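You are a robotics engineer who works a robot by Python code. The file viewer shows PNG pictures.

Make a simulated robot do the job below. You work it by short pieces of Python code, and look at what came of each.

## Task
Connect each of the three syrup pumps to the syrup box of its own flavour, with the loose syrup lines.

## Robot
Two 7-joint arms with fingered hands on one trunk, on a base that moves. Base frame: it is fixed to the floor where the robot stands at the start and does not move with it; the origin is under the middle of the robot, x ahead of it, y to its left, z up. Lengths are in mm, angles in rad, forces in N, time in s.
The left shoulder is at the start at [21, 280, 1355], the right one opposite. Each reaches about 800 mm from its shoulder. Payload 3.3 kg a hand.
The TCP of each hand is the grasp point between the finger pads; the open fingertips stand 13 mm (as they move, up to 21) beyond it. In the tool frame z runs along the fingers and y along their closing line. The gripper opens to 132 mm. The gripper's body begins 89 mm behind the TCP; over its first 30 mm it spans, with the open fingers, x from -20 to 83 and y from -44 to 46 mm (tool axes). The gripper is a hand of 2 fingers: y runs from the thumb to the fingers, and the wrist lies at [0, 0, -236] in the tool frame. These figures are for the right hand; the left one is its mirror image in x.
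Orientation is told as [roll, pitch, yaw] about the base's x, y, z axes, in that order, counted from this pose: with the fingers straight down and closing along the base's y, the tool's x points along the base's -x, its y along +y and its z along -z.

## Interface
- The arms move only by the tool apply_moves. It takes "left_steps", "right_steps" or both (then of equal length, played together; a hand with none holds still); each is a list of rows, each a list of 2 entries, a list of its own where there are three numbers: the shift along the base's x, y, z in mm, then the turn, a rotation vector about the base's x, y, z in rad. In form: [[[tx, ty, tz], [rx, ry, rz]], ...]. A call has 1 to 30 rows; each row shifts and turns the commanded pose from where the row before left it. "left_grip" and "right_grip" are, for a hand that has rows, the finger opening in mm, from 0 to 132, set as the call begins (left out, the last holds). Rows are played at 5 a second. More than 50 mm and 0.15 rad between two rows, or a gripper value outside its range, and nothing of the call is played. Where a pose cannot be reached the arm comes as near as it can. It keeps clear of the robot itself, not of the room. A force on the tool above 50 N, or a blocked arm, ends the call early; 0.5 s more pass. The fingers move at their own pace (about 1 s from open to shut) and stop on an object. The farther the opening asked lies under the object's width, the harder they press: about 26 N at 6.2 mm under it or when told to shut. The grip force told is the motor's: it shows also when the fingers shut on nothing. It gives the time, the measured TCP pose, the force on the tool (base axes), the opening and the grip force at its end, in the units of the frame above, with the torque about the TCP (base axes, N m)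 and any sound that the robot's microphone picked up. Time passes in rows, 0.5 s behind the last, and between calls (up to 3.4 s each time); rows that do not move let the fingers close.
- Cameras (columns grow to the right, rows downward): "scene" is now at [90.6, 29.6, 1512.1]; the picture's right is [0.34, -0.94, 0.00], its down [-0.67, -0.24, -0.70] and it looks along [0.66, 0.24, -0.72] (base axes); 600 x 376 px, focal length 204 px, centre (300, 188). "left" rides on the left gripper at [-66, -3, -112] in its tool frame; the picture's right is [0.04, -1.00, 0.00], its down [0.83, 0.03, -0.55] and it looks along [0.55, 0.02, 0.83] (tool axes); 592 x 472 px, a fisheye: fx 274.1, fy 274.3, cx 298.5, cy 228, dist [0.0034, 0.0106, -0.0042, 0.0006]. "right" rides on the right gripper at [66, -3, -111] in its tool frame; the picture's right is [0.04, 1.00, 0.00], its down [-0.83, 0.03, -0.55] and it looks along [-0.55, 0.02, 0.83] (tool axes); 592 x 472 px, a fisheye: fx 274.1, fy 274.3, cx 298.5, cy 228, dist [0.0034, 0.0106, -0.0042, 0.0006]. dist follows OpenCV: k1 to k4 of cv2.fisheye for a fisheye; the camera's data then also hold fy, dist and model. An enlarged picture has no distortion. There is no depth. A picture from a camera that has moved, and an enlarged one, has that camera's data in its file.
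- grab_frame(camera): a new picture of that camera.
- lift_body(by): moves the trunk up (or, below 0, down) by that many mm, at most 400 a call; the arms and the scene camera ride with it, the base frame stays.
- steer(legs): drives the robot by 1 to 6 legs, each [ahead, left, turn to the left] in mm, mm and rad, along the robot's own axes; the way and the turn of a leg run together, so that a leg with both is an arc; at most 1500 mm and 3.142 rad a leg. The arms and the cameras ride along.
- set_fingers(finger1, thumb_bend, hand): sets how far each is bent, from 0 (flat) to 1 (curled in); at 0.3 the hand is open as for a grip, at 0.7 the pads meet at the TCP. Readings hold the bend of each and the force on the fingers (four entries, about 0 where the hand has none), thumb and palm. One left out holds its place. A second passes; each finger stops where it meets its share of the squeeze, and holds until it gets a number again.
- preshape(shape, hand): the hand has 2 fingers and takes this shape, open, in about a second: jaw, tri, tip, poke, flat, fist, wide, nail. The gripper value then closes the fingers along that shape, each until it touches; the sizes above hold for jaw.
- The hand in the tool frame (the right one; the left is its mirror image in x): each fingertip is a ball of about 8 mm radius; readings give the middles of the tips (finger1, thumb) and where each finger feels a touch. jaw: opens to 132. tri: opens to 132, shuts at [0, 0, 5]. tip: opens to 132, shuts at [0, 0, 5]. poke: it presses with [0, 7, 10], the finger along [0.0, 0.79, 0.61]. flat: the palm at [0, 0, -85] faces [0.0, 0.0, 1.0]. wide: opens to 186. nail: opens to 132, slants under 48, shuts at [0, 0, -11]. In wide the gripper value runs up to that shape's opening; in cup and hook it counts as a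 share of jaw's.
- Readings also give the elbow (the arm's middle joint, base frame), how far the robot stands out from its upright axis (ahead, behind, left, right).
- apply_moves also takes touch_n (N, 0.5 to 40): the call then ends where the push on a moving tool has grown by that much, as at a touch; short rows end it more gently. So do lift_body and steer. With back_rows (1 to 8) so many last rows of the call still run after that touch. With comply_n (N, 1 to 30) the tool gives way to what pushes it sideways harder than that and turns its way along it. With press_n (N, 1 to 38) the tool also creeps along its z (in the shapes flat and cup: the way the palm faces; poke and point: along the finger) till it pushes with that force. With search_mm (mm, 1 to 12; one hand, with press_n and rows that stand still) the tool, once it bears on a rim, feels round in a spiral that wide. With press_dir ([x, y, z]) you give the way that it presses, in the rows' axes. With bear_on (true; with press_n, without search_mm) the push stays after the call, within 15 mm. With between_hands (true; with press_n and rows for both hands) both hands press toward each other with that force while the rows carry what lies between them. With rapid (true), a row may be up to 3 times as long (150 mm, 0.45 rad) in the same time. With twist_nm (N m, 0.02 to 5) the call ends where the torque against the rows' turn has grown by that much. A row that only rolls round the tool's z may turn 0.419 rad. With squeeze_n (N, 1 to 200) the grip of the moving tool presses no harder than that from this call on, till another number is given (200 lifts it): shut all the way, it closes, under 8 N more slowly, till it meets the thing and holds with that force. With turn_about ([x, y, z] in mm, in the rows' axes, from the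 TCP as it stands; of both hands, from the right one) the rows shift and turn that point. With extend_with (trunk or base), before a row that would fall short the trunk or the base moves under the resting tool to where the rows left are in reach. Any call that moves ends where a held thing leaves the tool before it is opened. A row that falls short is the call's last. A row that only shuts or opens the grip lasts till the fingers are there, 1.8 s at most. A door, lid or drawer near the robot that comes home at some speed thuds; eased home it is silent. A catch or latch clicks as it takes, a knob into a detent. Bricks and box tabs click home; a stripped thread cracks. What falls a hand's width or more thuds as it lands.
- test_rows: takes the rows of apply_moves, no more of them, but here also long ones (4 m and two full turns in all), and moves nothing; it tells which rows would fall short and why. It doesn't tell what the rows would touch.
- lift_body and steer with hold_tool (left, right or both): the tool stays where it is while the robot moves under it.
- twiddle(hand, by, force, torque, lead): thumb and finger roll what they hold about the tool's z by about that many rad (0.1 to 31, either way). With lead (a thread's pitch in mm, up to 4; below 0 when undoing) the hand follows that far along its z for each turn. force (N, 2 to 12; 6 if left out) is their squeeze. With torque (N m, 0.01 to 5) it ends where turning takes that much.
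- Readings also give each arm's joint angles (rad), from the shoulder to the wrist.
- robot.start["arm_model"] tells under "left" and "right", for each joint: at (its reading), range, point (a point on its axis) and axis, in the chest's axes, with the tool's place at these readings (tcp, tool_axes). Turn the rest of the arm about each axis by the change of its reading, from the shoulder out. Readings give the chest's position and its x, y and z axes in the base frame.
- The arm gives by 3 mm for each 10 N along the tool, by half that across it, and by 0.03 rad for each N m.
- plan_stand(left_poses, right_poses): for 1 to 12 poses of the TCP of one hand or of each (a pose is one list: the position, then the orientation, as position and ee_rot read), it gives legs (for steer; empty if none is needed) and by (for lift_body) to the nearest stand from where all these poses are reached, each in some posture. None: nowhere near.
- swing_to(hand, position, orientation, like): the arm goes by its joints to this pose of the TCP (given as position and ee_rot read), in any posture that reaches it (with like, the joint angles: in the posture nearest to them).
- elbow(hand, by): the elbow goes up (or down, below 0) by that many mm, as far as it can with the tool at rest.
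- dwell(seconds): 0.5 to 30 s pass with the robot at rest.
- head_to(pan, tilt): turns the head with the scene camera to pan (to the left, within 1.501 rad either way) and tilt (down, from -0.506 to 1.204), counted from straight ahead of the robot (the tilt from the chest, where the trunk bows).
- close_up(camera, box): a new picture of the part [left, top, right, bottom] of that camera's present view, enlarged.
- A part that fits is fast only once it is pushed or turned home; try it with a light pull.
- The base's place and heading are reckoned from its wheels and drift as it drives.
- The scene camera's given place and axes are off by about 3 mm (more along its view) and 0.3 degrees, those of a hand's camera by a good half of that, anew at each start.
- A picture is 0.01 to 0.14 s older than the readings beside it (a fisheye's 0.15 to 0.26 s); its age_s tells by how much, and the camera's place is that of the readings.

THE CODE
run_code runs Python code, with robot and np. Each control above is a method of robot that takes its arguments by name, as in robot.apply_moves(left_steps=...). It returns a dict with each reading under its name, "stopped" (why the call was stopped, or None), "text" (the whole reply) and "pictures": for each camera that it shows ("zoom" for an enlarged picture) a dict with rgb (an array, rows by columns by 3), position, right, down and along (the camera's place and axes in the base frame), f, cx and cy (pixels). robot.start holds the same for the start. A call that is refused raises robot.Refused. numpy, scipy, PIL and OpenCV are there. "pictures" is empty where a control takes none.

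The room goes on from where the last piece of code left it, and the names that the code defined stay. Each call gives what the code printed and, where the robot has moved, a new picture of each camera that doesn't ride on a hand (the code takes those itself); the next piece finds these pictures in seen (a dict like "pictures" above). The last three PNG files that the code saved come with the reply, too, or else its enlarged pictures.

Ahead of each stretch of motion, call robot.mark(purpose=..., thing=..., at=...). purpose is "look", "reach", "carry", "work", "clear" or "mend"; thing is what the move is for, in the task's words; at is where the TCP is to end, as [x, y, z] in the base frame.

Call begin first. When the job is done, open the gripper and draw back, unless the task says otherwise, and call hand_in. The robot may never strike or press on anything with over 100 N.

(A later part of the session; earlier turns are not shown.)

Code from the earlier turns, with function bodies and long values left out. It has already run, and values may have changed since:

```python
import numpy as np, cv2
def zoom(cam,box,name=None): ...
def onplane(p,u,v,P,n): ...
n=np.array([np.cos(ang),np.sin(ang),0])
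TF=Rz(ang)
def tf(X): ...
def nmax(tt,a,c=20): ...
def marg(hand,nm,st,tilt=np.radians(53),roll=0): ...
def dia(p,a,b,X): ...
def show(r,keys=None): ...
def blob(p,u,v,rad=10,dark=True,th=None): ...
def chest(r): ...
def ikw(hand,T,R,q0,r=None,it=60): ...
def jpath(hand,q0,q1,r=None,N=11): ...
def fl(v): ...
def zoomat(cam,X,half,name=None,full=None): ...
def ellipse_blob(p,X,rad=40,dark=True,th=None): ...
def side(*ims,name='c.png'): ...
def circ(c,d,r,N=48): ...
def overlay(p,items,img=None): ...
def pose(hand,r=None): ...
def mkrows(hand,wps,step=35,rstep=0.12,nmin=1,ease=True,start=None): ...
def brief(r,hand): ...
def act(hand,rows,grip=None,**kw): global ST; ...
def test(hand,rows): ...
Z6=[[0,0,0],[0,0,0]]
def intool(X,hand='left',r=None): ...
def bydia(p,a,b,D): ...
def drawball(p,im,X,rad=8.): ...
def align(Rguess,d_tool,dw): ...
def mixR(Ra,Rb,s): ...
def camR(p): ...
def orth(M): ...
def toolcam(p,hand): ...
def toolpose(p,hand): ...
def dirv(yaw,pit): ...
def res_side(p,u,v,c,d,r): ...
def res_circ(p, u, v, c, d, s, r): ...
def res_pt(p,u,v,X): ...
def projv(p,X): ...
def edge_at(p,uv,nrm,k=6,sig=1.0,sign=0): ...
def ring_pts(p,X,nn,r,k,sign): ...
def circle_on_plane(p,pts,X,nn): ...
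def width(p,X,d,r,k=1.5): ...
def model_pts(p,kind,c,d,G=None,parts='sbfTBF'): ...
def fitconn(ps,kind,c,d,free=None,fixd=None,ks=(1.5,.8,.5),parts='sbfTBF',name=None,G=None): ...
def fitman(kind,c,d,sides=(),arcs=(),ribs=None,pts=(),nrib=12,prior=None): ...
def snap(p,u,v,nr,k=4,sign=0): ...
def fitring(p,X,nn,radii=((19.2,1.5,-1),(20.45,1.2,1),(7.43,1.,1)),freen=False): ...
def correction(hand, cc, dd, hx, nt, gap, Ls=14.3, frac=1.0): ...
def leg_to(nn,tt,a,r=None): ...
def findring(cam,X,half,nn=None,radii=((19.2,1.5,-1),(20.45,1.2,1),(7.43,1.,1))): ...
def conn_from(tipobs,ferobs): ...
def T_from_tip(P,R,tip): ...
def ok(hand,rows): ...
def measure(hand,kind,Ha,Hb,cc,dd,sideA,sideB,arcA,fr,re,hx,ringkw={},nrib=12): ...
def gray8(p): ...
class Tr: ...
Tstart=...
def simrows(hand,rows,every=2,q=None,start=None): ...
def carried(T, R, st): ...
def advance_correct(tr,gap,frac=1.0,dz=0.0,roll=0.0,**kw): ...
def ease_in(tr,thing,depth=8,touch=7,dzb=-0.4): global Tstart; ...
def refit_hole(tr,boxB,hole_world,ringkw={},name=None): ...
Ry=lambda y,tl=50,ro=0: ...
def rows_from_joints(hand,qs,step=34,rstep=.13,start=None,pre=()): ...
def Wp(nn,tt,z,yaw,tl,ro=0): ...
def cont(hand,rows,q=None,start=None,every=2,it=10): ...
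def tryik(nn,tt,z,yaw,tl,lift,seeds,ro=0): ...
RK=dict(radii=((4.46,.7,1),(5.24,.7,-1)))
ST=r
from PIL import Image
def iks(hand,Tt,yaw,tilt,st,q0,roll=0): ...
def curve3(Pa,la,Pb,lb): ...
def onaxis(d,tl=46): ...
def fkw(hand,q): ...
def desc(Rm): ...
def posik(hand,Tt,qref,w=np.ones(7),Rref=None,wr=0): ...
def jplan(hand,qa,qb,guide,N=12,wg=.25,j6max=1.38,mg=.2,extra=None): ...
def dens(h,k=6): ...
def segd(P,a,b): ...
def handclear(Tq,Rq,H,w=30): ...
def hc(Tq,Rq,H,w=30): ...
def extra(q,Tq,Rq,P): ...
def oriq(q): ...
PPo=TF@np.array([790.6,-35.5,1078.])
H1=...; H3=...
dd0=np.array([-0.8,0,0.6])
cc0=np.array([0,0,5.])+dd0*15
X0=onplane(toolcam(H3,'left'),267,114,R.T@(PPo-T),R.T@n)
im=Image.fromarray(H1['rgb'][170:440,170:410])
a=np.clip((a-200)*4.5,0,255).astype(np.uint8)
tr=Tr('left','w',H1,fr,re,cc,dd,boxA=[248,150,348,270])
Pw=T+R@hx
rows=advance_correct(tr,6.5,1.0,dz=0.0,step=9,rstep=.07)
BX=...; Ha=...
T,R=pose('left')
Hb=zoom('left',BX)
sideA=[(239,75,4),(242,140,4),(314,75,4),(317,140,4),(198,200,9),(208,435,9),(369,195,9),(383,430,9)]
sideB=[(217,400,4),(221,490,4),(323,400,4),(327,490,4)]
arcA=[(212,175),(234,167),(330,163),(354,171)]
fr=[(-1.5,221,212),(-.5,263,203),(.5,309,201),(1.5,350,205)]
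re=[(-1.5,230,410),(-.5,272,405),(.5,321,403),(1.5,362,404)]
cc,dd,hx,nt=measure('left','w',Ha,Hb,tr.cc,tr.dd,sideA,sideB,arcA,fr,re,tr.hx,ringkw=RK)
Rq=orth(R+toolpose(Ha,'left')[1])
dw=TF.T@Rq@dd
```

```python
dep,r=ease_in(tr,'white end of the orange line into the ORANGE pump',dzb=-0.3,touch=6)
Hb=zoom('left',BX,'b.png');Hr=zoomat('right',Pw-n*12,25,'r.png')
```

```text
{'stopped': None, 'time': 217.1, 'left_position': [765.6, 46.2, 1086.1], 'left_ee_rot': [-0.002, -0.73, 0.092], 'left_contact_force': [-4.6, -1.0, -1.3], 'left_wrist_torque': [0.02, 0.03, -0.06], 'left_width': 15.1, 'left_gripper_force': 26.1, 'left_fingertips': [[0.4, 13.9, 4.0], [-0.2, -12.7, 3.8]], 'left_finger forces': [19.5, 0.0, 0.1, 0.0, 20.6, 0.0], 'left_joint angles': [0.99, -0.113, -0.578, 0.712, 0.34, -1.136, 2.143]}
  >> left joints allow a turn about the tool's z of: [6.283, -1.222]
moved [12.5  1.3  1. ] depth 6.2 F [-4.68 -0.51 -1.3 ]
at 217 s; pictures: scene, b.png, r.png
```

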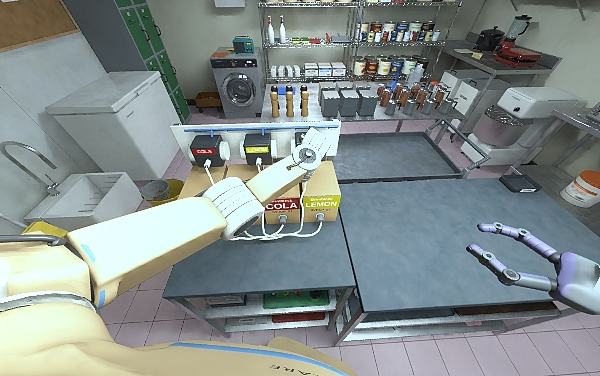

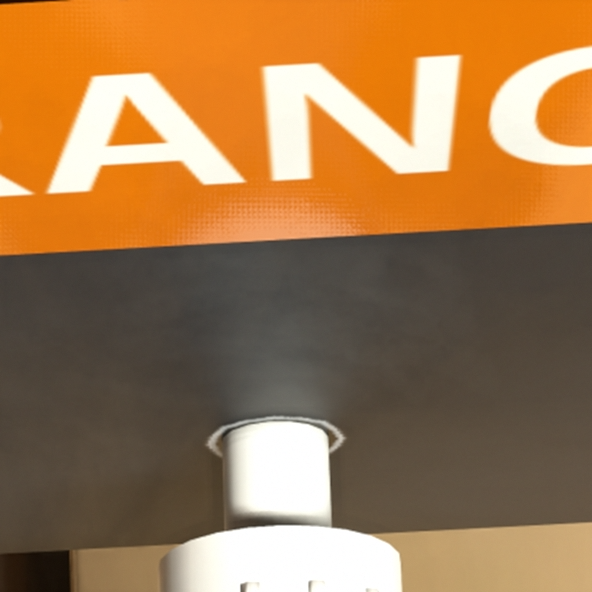

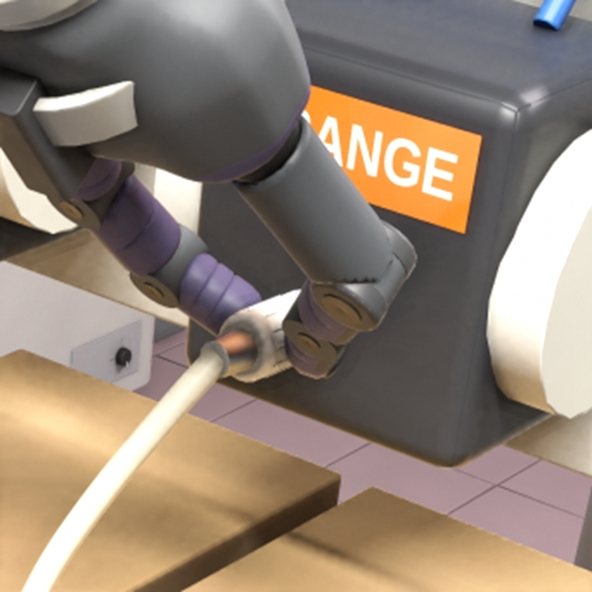

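```python
r=act('left',[[fl(n*1.5),[0,0,0]]]*int(round((20.5-dep)/1.5)),touch_n=16)
print('moved',TF.T@(pose('left')[0]-Tstart),'F',TF.T@np.array(r['left_contact_force']))
Hb=zoom('left',BX,'b.png');Hr=zoomat('right',Pw-n*12,25,'r.png')
```

```text
{'stopped': None, 'time': 219.5, 'left_position': [776.9, 46.2, 1083.7], 'left_ee_rot': [0.004, -0.729, 0.087], 'left_contact_force': [-18.2, -1.8, -0.2], 'left_wrist_torque': [0.02, 0.05, 0.04], 'left_width': 15.2, 'left_gripper_force': 26.4, 'left_fingertips': [[0.4, 13.9, 4.0], [-0.2, -12.7, 3.8]], 'left_finger forces': [24.6, 0.1, 0.1, 0.1, 24.2, 0.1], 'left_joint angles': [1.068, -0.145, -0.541, 0.531, 0.279, -1.042, 2.178]}
  >> left joints allow a turn about the tool's z of: [6.109, -1.047]
  >> heard: snap
moved [23.74  0.11 -1.4 ] F [-18.29   0.12  -0.2 ]
at 220 s; pictures: scene, b.png, r.png
```

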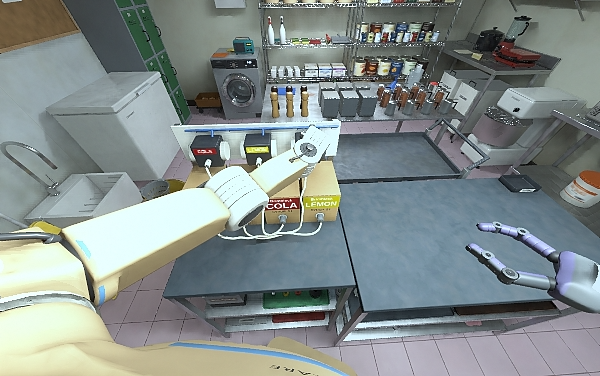

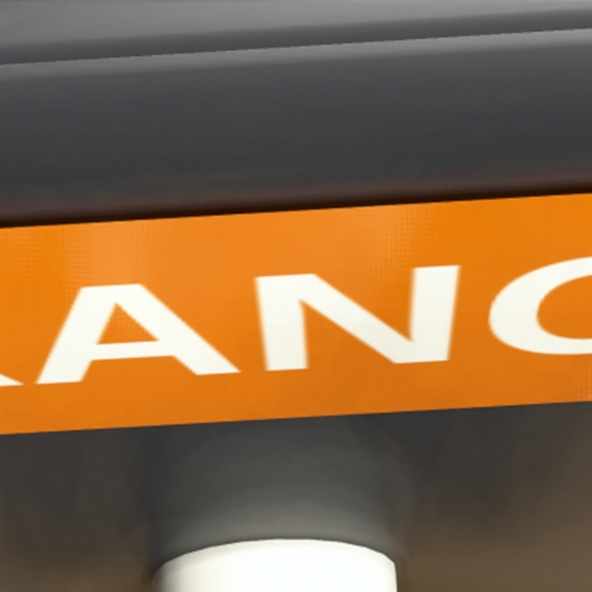

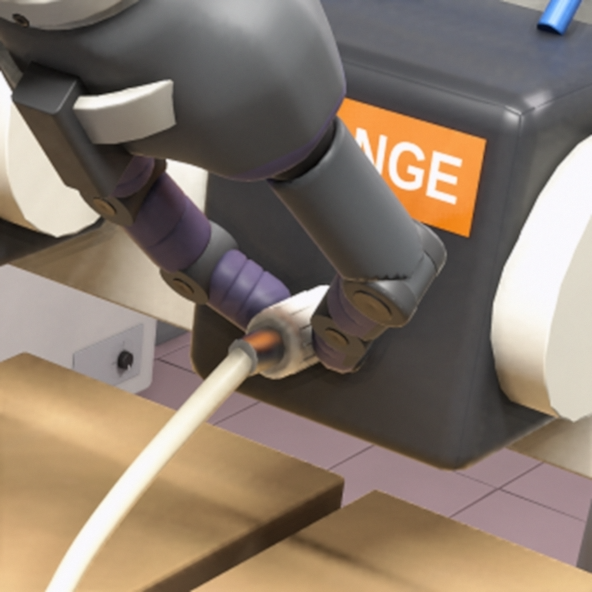

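```python
T0=pose('left')[0].copy()
r=act('left',[[fl(-n*2.2),[0,0,0]]]*5+[Z6]*2)
print('moved',TF.T@(pose('left')[0]-T0),'F',TF.T@np.array(r['left_contact_force']))
Hb=zoom('left',BX,'b.png')
T,R=pose('left');C,A=chest(ST)
Q=jplan('left',np.array(ST['left_joint angles']),np.array([0.1,0.6,-0.4,2.2,0.3,-1.3,2.5]),[tf(T),(700,-20,1130),(620,100,1150),(560,260,1150)],N=5)
for q in Q:
    Tq,Rq,P=fkw('left',q);print(tf(Tq).round(),q,desc(Rq),'el',tf(P[3]).round())
```

```text
{'stopped': None, 'time': 221.0, 'left_position': [774.9, 46.2, 1085.3], 'left_ee_rot': [-0.002, -0.739, 0.093], 'left_contact_force': [6.4, -1.0, -2.6], 'left_wrist_torque': [-0.03, -0.02, -0.01], 'left_width': 14.1, 'left_gripper_force': 26.2, 'left_fingertips': [[0.0, 12.6, 3.6], [-0.1, -14.0, 3.9]], 'left_finger forces': [20.6, 0.1, 0.1, 0.1, 23.2, 0.1], 'left_joint angles': [1.009, -0.122, -0.567, 0.667, 0.337, -1.1, 2.143]}
  >> left joints allow a turn about the tool's z of: [6.283, -1.222]
moved [-1.99  0.21  1.6 ] F [ 6.26 -1.67 -2.6 ]
[ 772.  -36. 1088.] [ 1.01 -0.12 -0.57  0.67  0.34 -1.1   2.14] (np.float64(-0.02), 43, 0) el [ 411.  142. 1267.]
[ 764.  -34. 1092.] [ 0.87 -0.03 -0.57  0.97  0.32 -1.12  2.2 ] (np.float64(-0.14), 46, -7) el [ 404.  175. 1230.]
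[ 744.  -31. 1105.] [ 0.73  0.06 -0.57  1.26  0.3  -1.15  2.26] (np.float64(-0.26), 50, -13) el [ 390.  208. 1198.]
[ 713.  -22. 1123.] [ 0.59  0.15 -0.57  1.55  0.29 -1.17  2.32] (np.float64(-0.35), 55, -19) el [ 372.  243. 1172.]
[ 681.   10. 1135.] [ 0.45  0.25 -0.55  1.82  0.28 -1.2   2.38] (np.float64(-0.4), 58, -23) el [ 351.  286. 1153.]
[ 656.   71. 1134.] [ 0.29  0.4  -0.49  2.04  0.28 -1.24  2.44] (np.float64(-0.36), 58, -24) el [ 328.  342. 1146.]
[ 636.  169. 1114.] [ 0.1  0.6 -0.4  2.2  0.3 -1.3  2.5] (np.float64(-0.19), 55, -18) el [ 301.  412. 1158.]
at 221 s; pictures: scene, b.png
```

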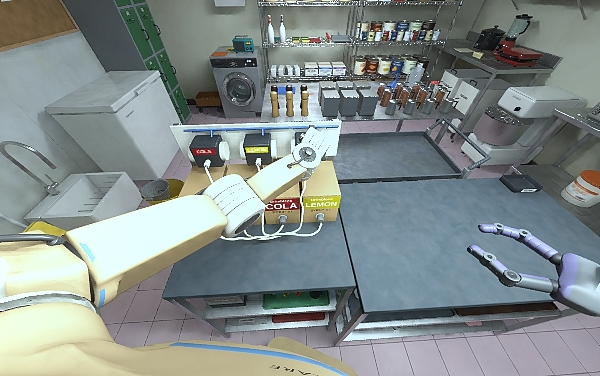

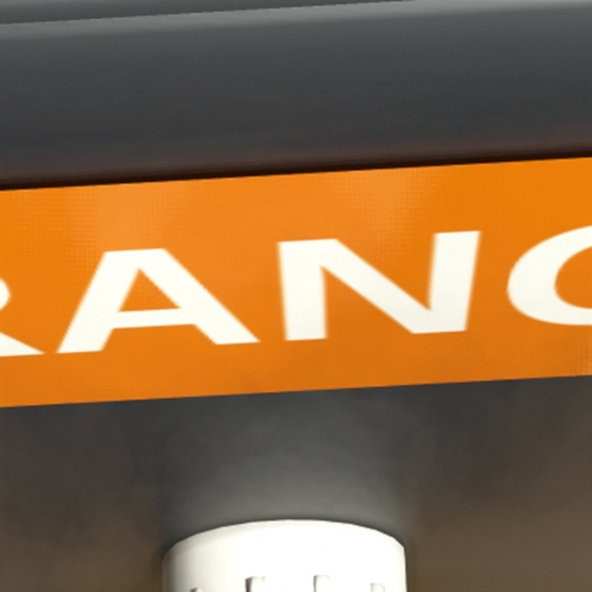

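```python
Ta,Ra=T-n*55+[0,0,35],R
qa=ikw('left',Ta,Ra,ST['left_joint angles'],it=8)[0]
qe=posik('left',np.array([560,260,1230.]),np.array([0.0,0.45,-0.2,2.25,0.1,-0.7,2.3]))
Q=jplan('left',qa,qe,[tf(Ta),(660,20,1170),(600,130,1210),(560,260,1230)],N=4)
W=[]
for q in Q:
    Tq,Rq,P=fkw('left',q);W.append((Tq,Rq));print(tf(Tq).round(),q,desc(Rq),'el',tf(P[3]).round(),'wr',tf(P[5]).round())
rows=mkrows('left',[(T-n*14+[0,0,15],R)]+W,step=30,rstep=.1);print(len(rows))
if ok('left',rows):
    robot.mark(purpose='clear',thing='white end of the orange line',at=fl(W[-1][0]))
    r=act('left',[[fl(n*1.5),[0,0,0]]]*2)
    r=act('left',[Z6]*2,grip=38)
    T,R=pose('left')
    rows=mkrows('left',[(T-n*14+[0,0,15],R)]+W,step=30,rstep=.1)
    if ok('left',rows): r=act('left',rows)
    Hs=zoom('scene',[175,125,355,270],'s.png')
    Hr=zoomat('right',TF@np.array([680,90,980.]),110,'r.png')
```

```text
[ 720.  -35. 1120.] [ 0.9  -0.03 -0.75  1.12  0.55 -1.43  2.06] (np.float64(-0.01), 42, 0) el [ 405.  170. 1235.] wr [ 561.  -33. 1295.]
[ 720.  -39. 1118.] [ 0.64  0.05 -0.63  1.41  0.5  -1.12  2.11] (np.float64(-0.3), 55, -14) el [ 372.  213. 1180.] wr [ 534.   18. 1252.]
[ 696.  -17. 1139.] [ 0.37  0.11 -0.51  1.7   0.45 -0.81  2.16] (np.float64(-0.41), 70, -27) el [ 319.  256. 1138.] wr [ 492.   72. 1219.]
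[ 655.   37. 1173.] [ 0.07  0.15 -0.39  1.97  0.4  -0.52  2.2 ] (np.float64(-0.41), 85, -36) el [ 250.  299. 1114.] wr [ 440.  131. 1195.]
[ 612.  136. 1202.] [-0.25  0.18 -0.23  2.19  0.39 -0.25  2.25] (np.float64(-0.29), 96, -40) el [ 172.  348. 1115.] wr [ 387.  205. 1178.]
[ 563.  259. 1229.] [-0.6   0.22  0.    2.36  0.42 -0.01  2.3 ] (np.float64(-0.13), 103, -35) el [  94.  400. 1150.] wr [ 335.  290. 1175.]
22
22 rows: every row is in reach
left fingertips at the last pose, as now bent (base frame): [[535.0, 328.0, 1223.0], [531.0, 306.0, 1238.0]]
{'stopped': None, 'time': 221.6, 'left_position': [775.2, 46.2, 1085.5], 'left_ee_rot': [-0.001, -0.739, 0.089], 'left_contact_force': [1.1, -3.1, -3.2], 'left_wrist_torque': [-0.05, 0.01, -0.04], 'left_width': 14.1, 'left_gripper_force': 25.8, 'left_fingertips': [[0.0, 12.6, 3.6], [-0.1, -14.0, 3.9]], 'left_finger forces': [20.7, 0.0, 0.0, 0.0, 23.8, 0.1], 'left_joint angles': [1.018, -0.126, -0.562, 0.646, 0.328, -1.089, 2.147]}
  >> left joints allow a turn about the tool's z of: [6.283, -1.222]
{'stopped': None, 'time': 223.4, 'left_position': [776.1, 48.0, 1083.9], 'left_ee_rot': [0.001, -0.739, 0.089], 'left_contact_force': [-0.2, 0.6, -0.2], 'left_wrist_torque': [0.0, 0.03, 0.02], 'left_width': 38.9, 'left_gripper_force': 0.0, 'left_fingertips': [[0.1, 26.8, 5.0], [0.1, -27.7, 4.6]], 'left_finger forces': [0.1, 0.0, 0.0, 0.0, 0.0, 0.1], 'left_joint angles': [1.025, -0.127, -0.559, 0.632, 0.325, -1.084, 2.149]}
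  >> left joints allow a turn about the tool's z of: [6.283, -1.222]
22 rows: every row is in reach
left fingertips at the last pose, as now bent (base frame): [[540.0, 338.0, 1216.0], [532.0, 294.0, 1247.0]]
{'stopped': None, 'time': 228.7, 'left_position': [531.9, 315.6, 1230.1], 'left_ee_rot': [-1.944, -0.905, 1.836], 'left_contact_force': [-1.3, 0.2, 0.7], 'left_wrist_torque': [0.04, 0.01, 0.04], 'left_width': 38.1, 'left_gripper_force': 0.1, 'left_fingertips': [[-0.1, 26.9, 6.1], [0.1, -27.7, 4.6]], 'left_finger forces': [0.0, 0.1, 0.0, 0.0, 0.1, 0.1], 'left_joint angles': [-0.531, 0.548, -0.339, 2.377, 0.869, -0.033, 2.295]}
  >> left joints allow a turn about the tool's z of: [5.236, -0.698]
at 229 s; pictures: scene, s.png, r.png
```

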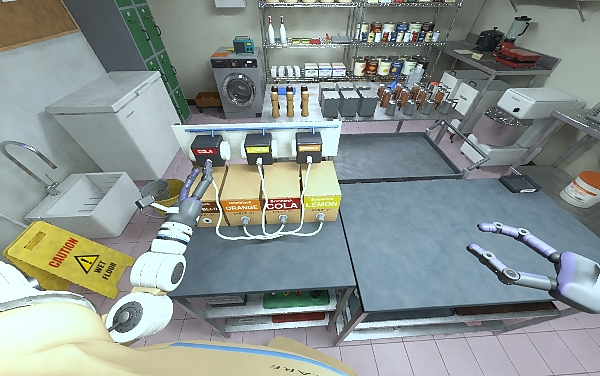

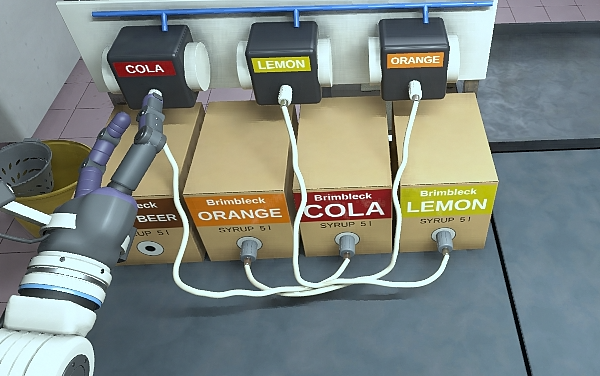

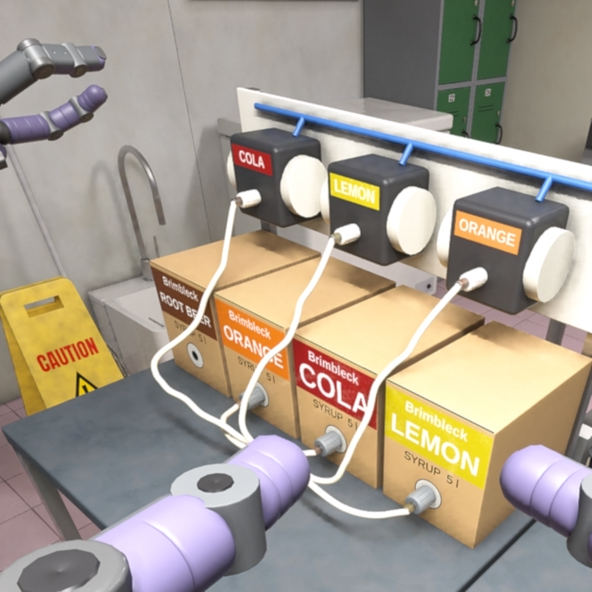

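```python
Hs1=zoom('scene',[212,195,332,262],'s1.png')
Hr1=zoomat('right',TF@np.array([780,130,1078.]),65,'r1.png')
Hr2=zoomat('right',TF@np.array([650,60,880.]),60,'r2.png')
```

```text
at 229 s; pictures: s1.png, r1.png, r2.png
```

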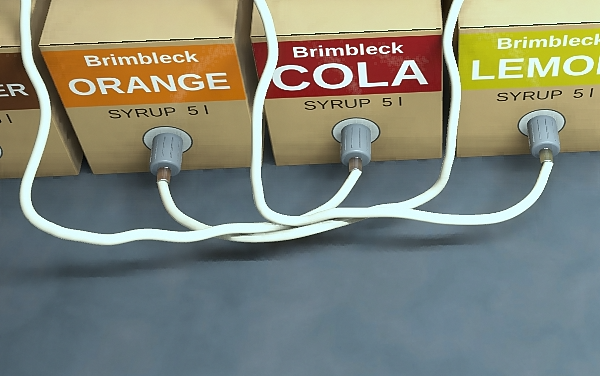

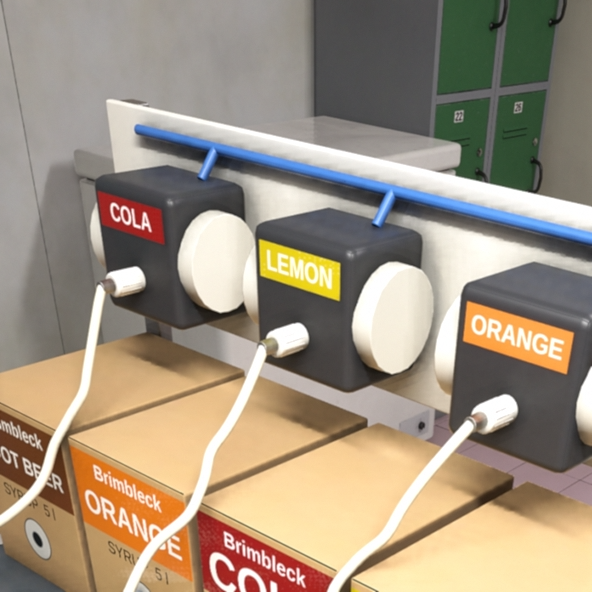

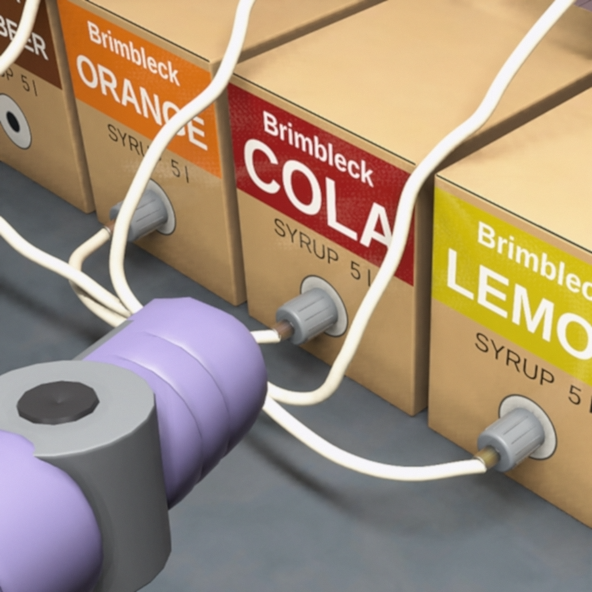

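Request:
hand_in()

```text
Handed in.
```

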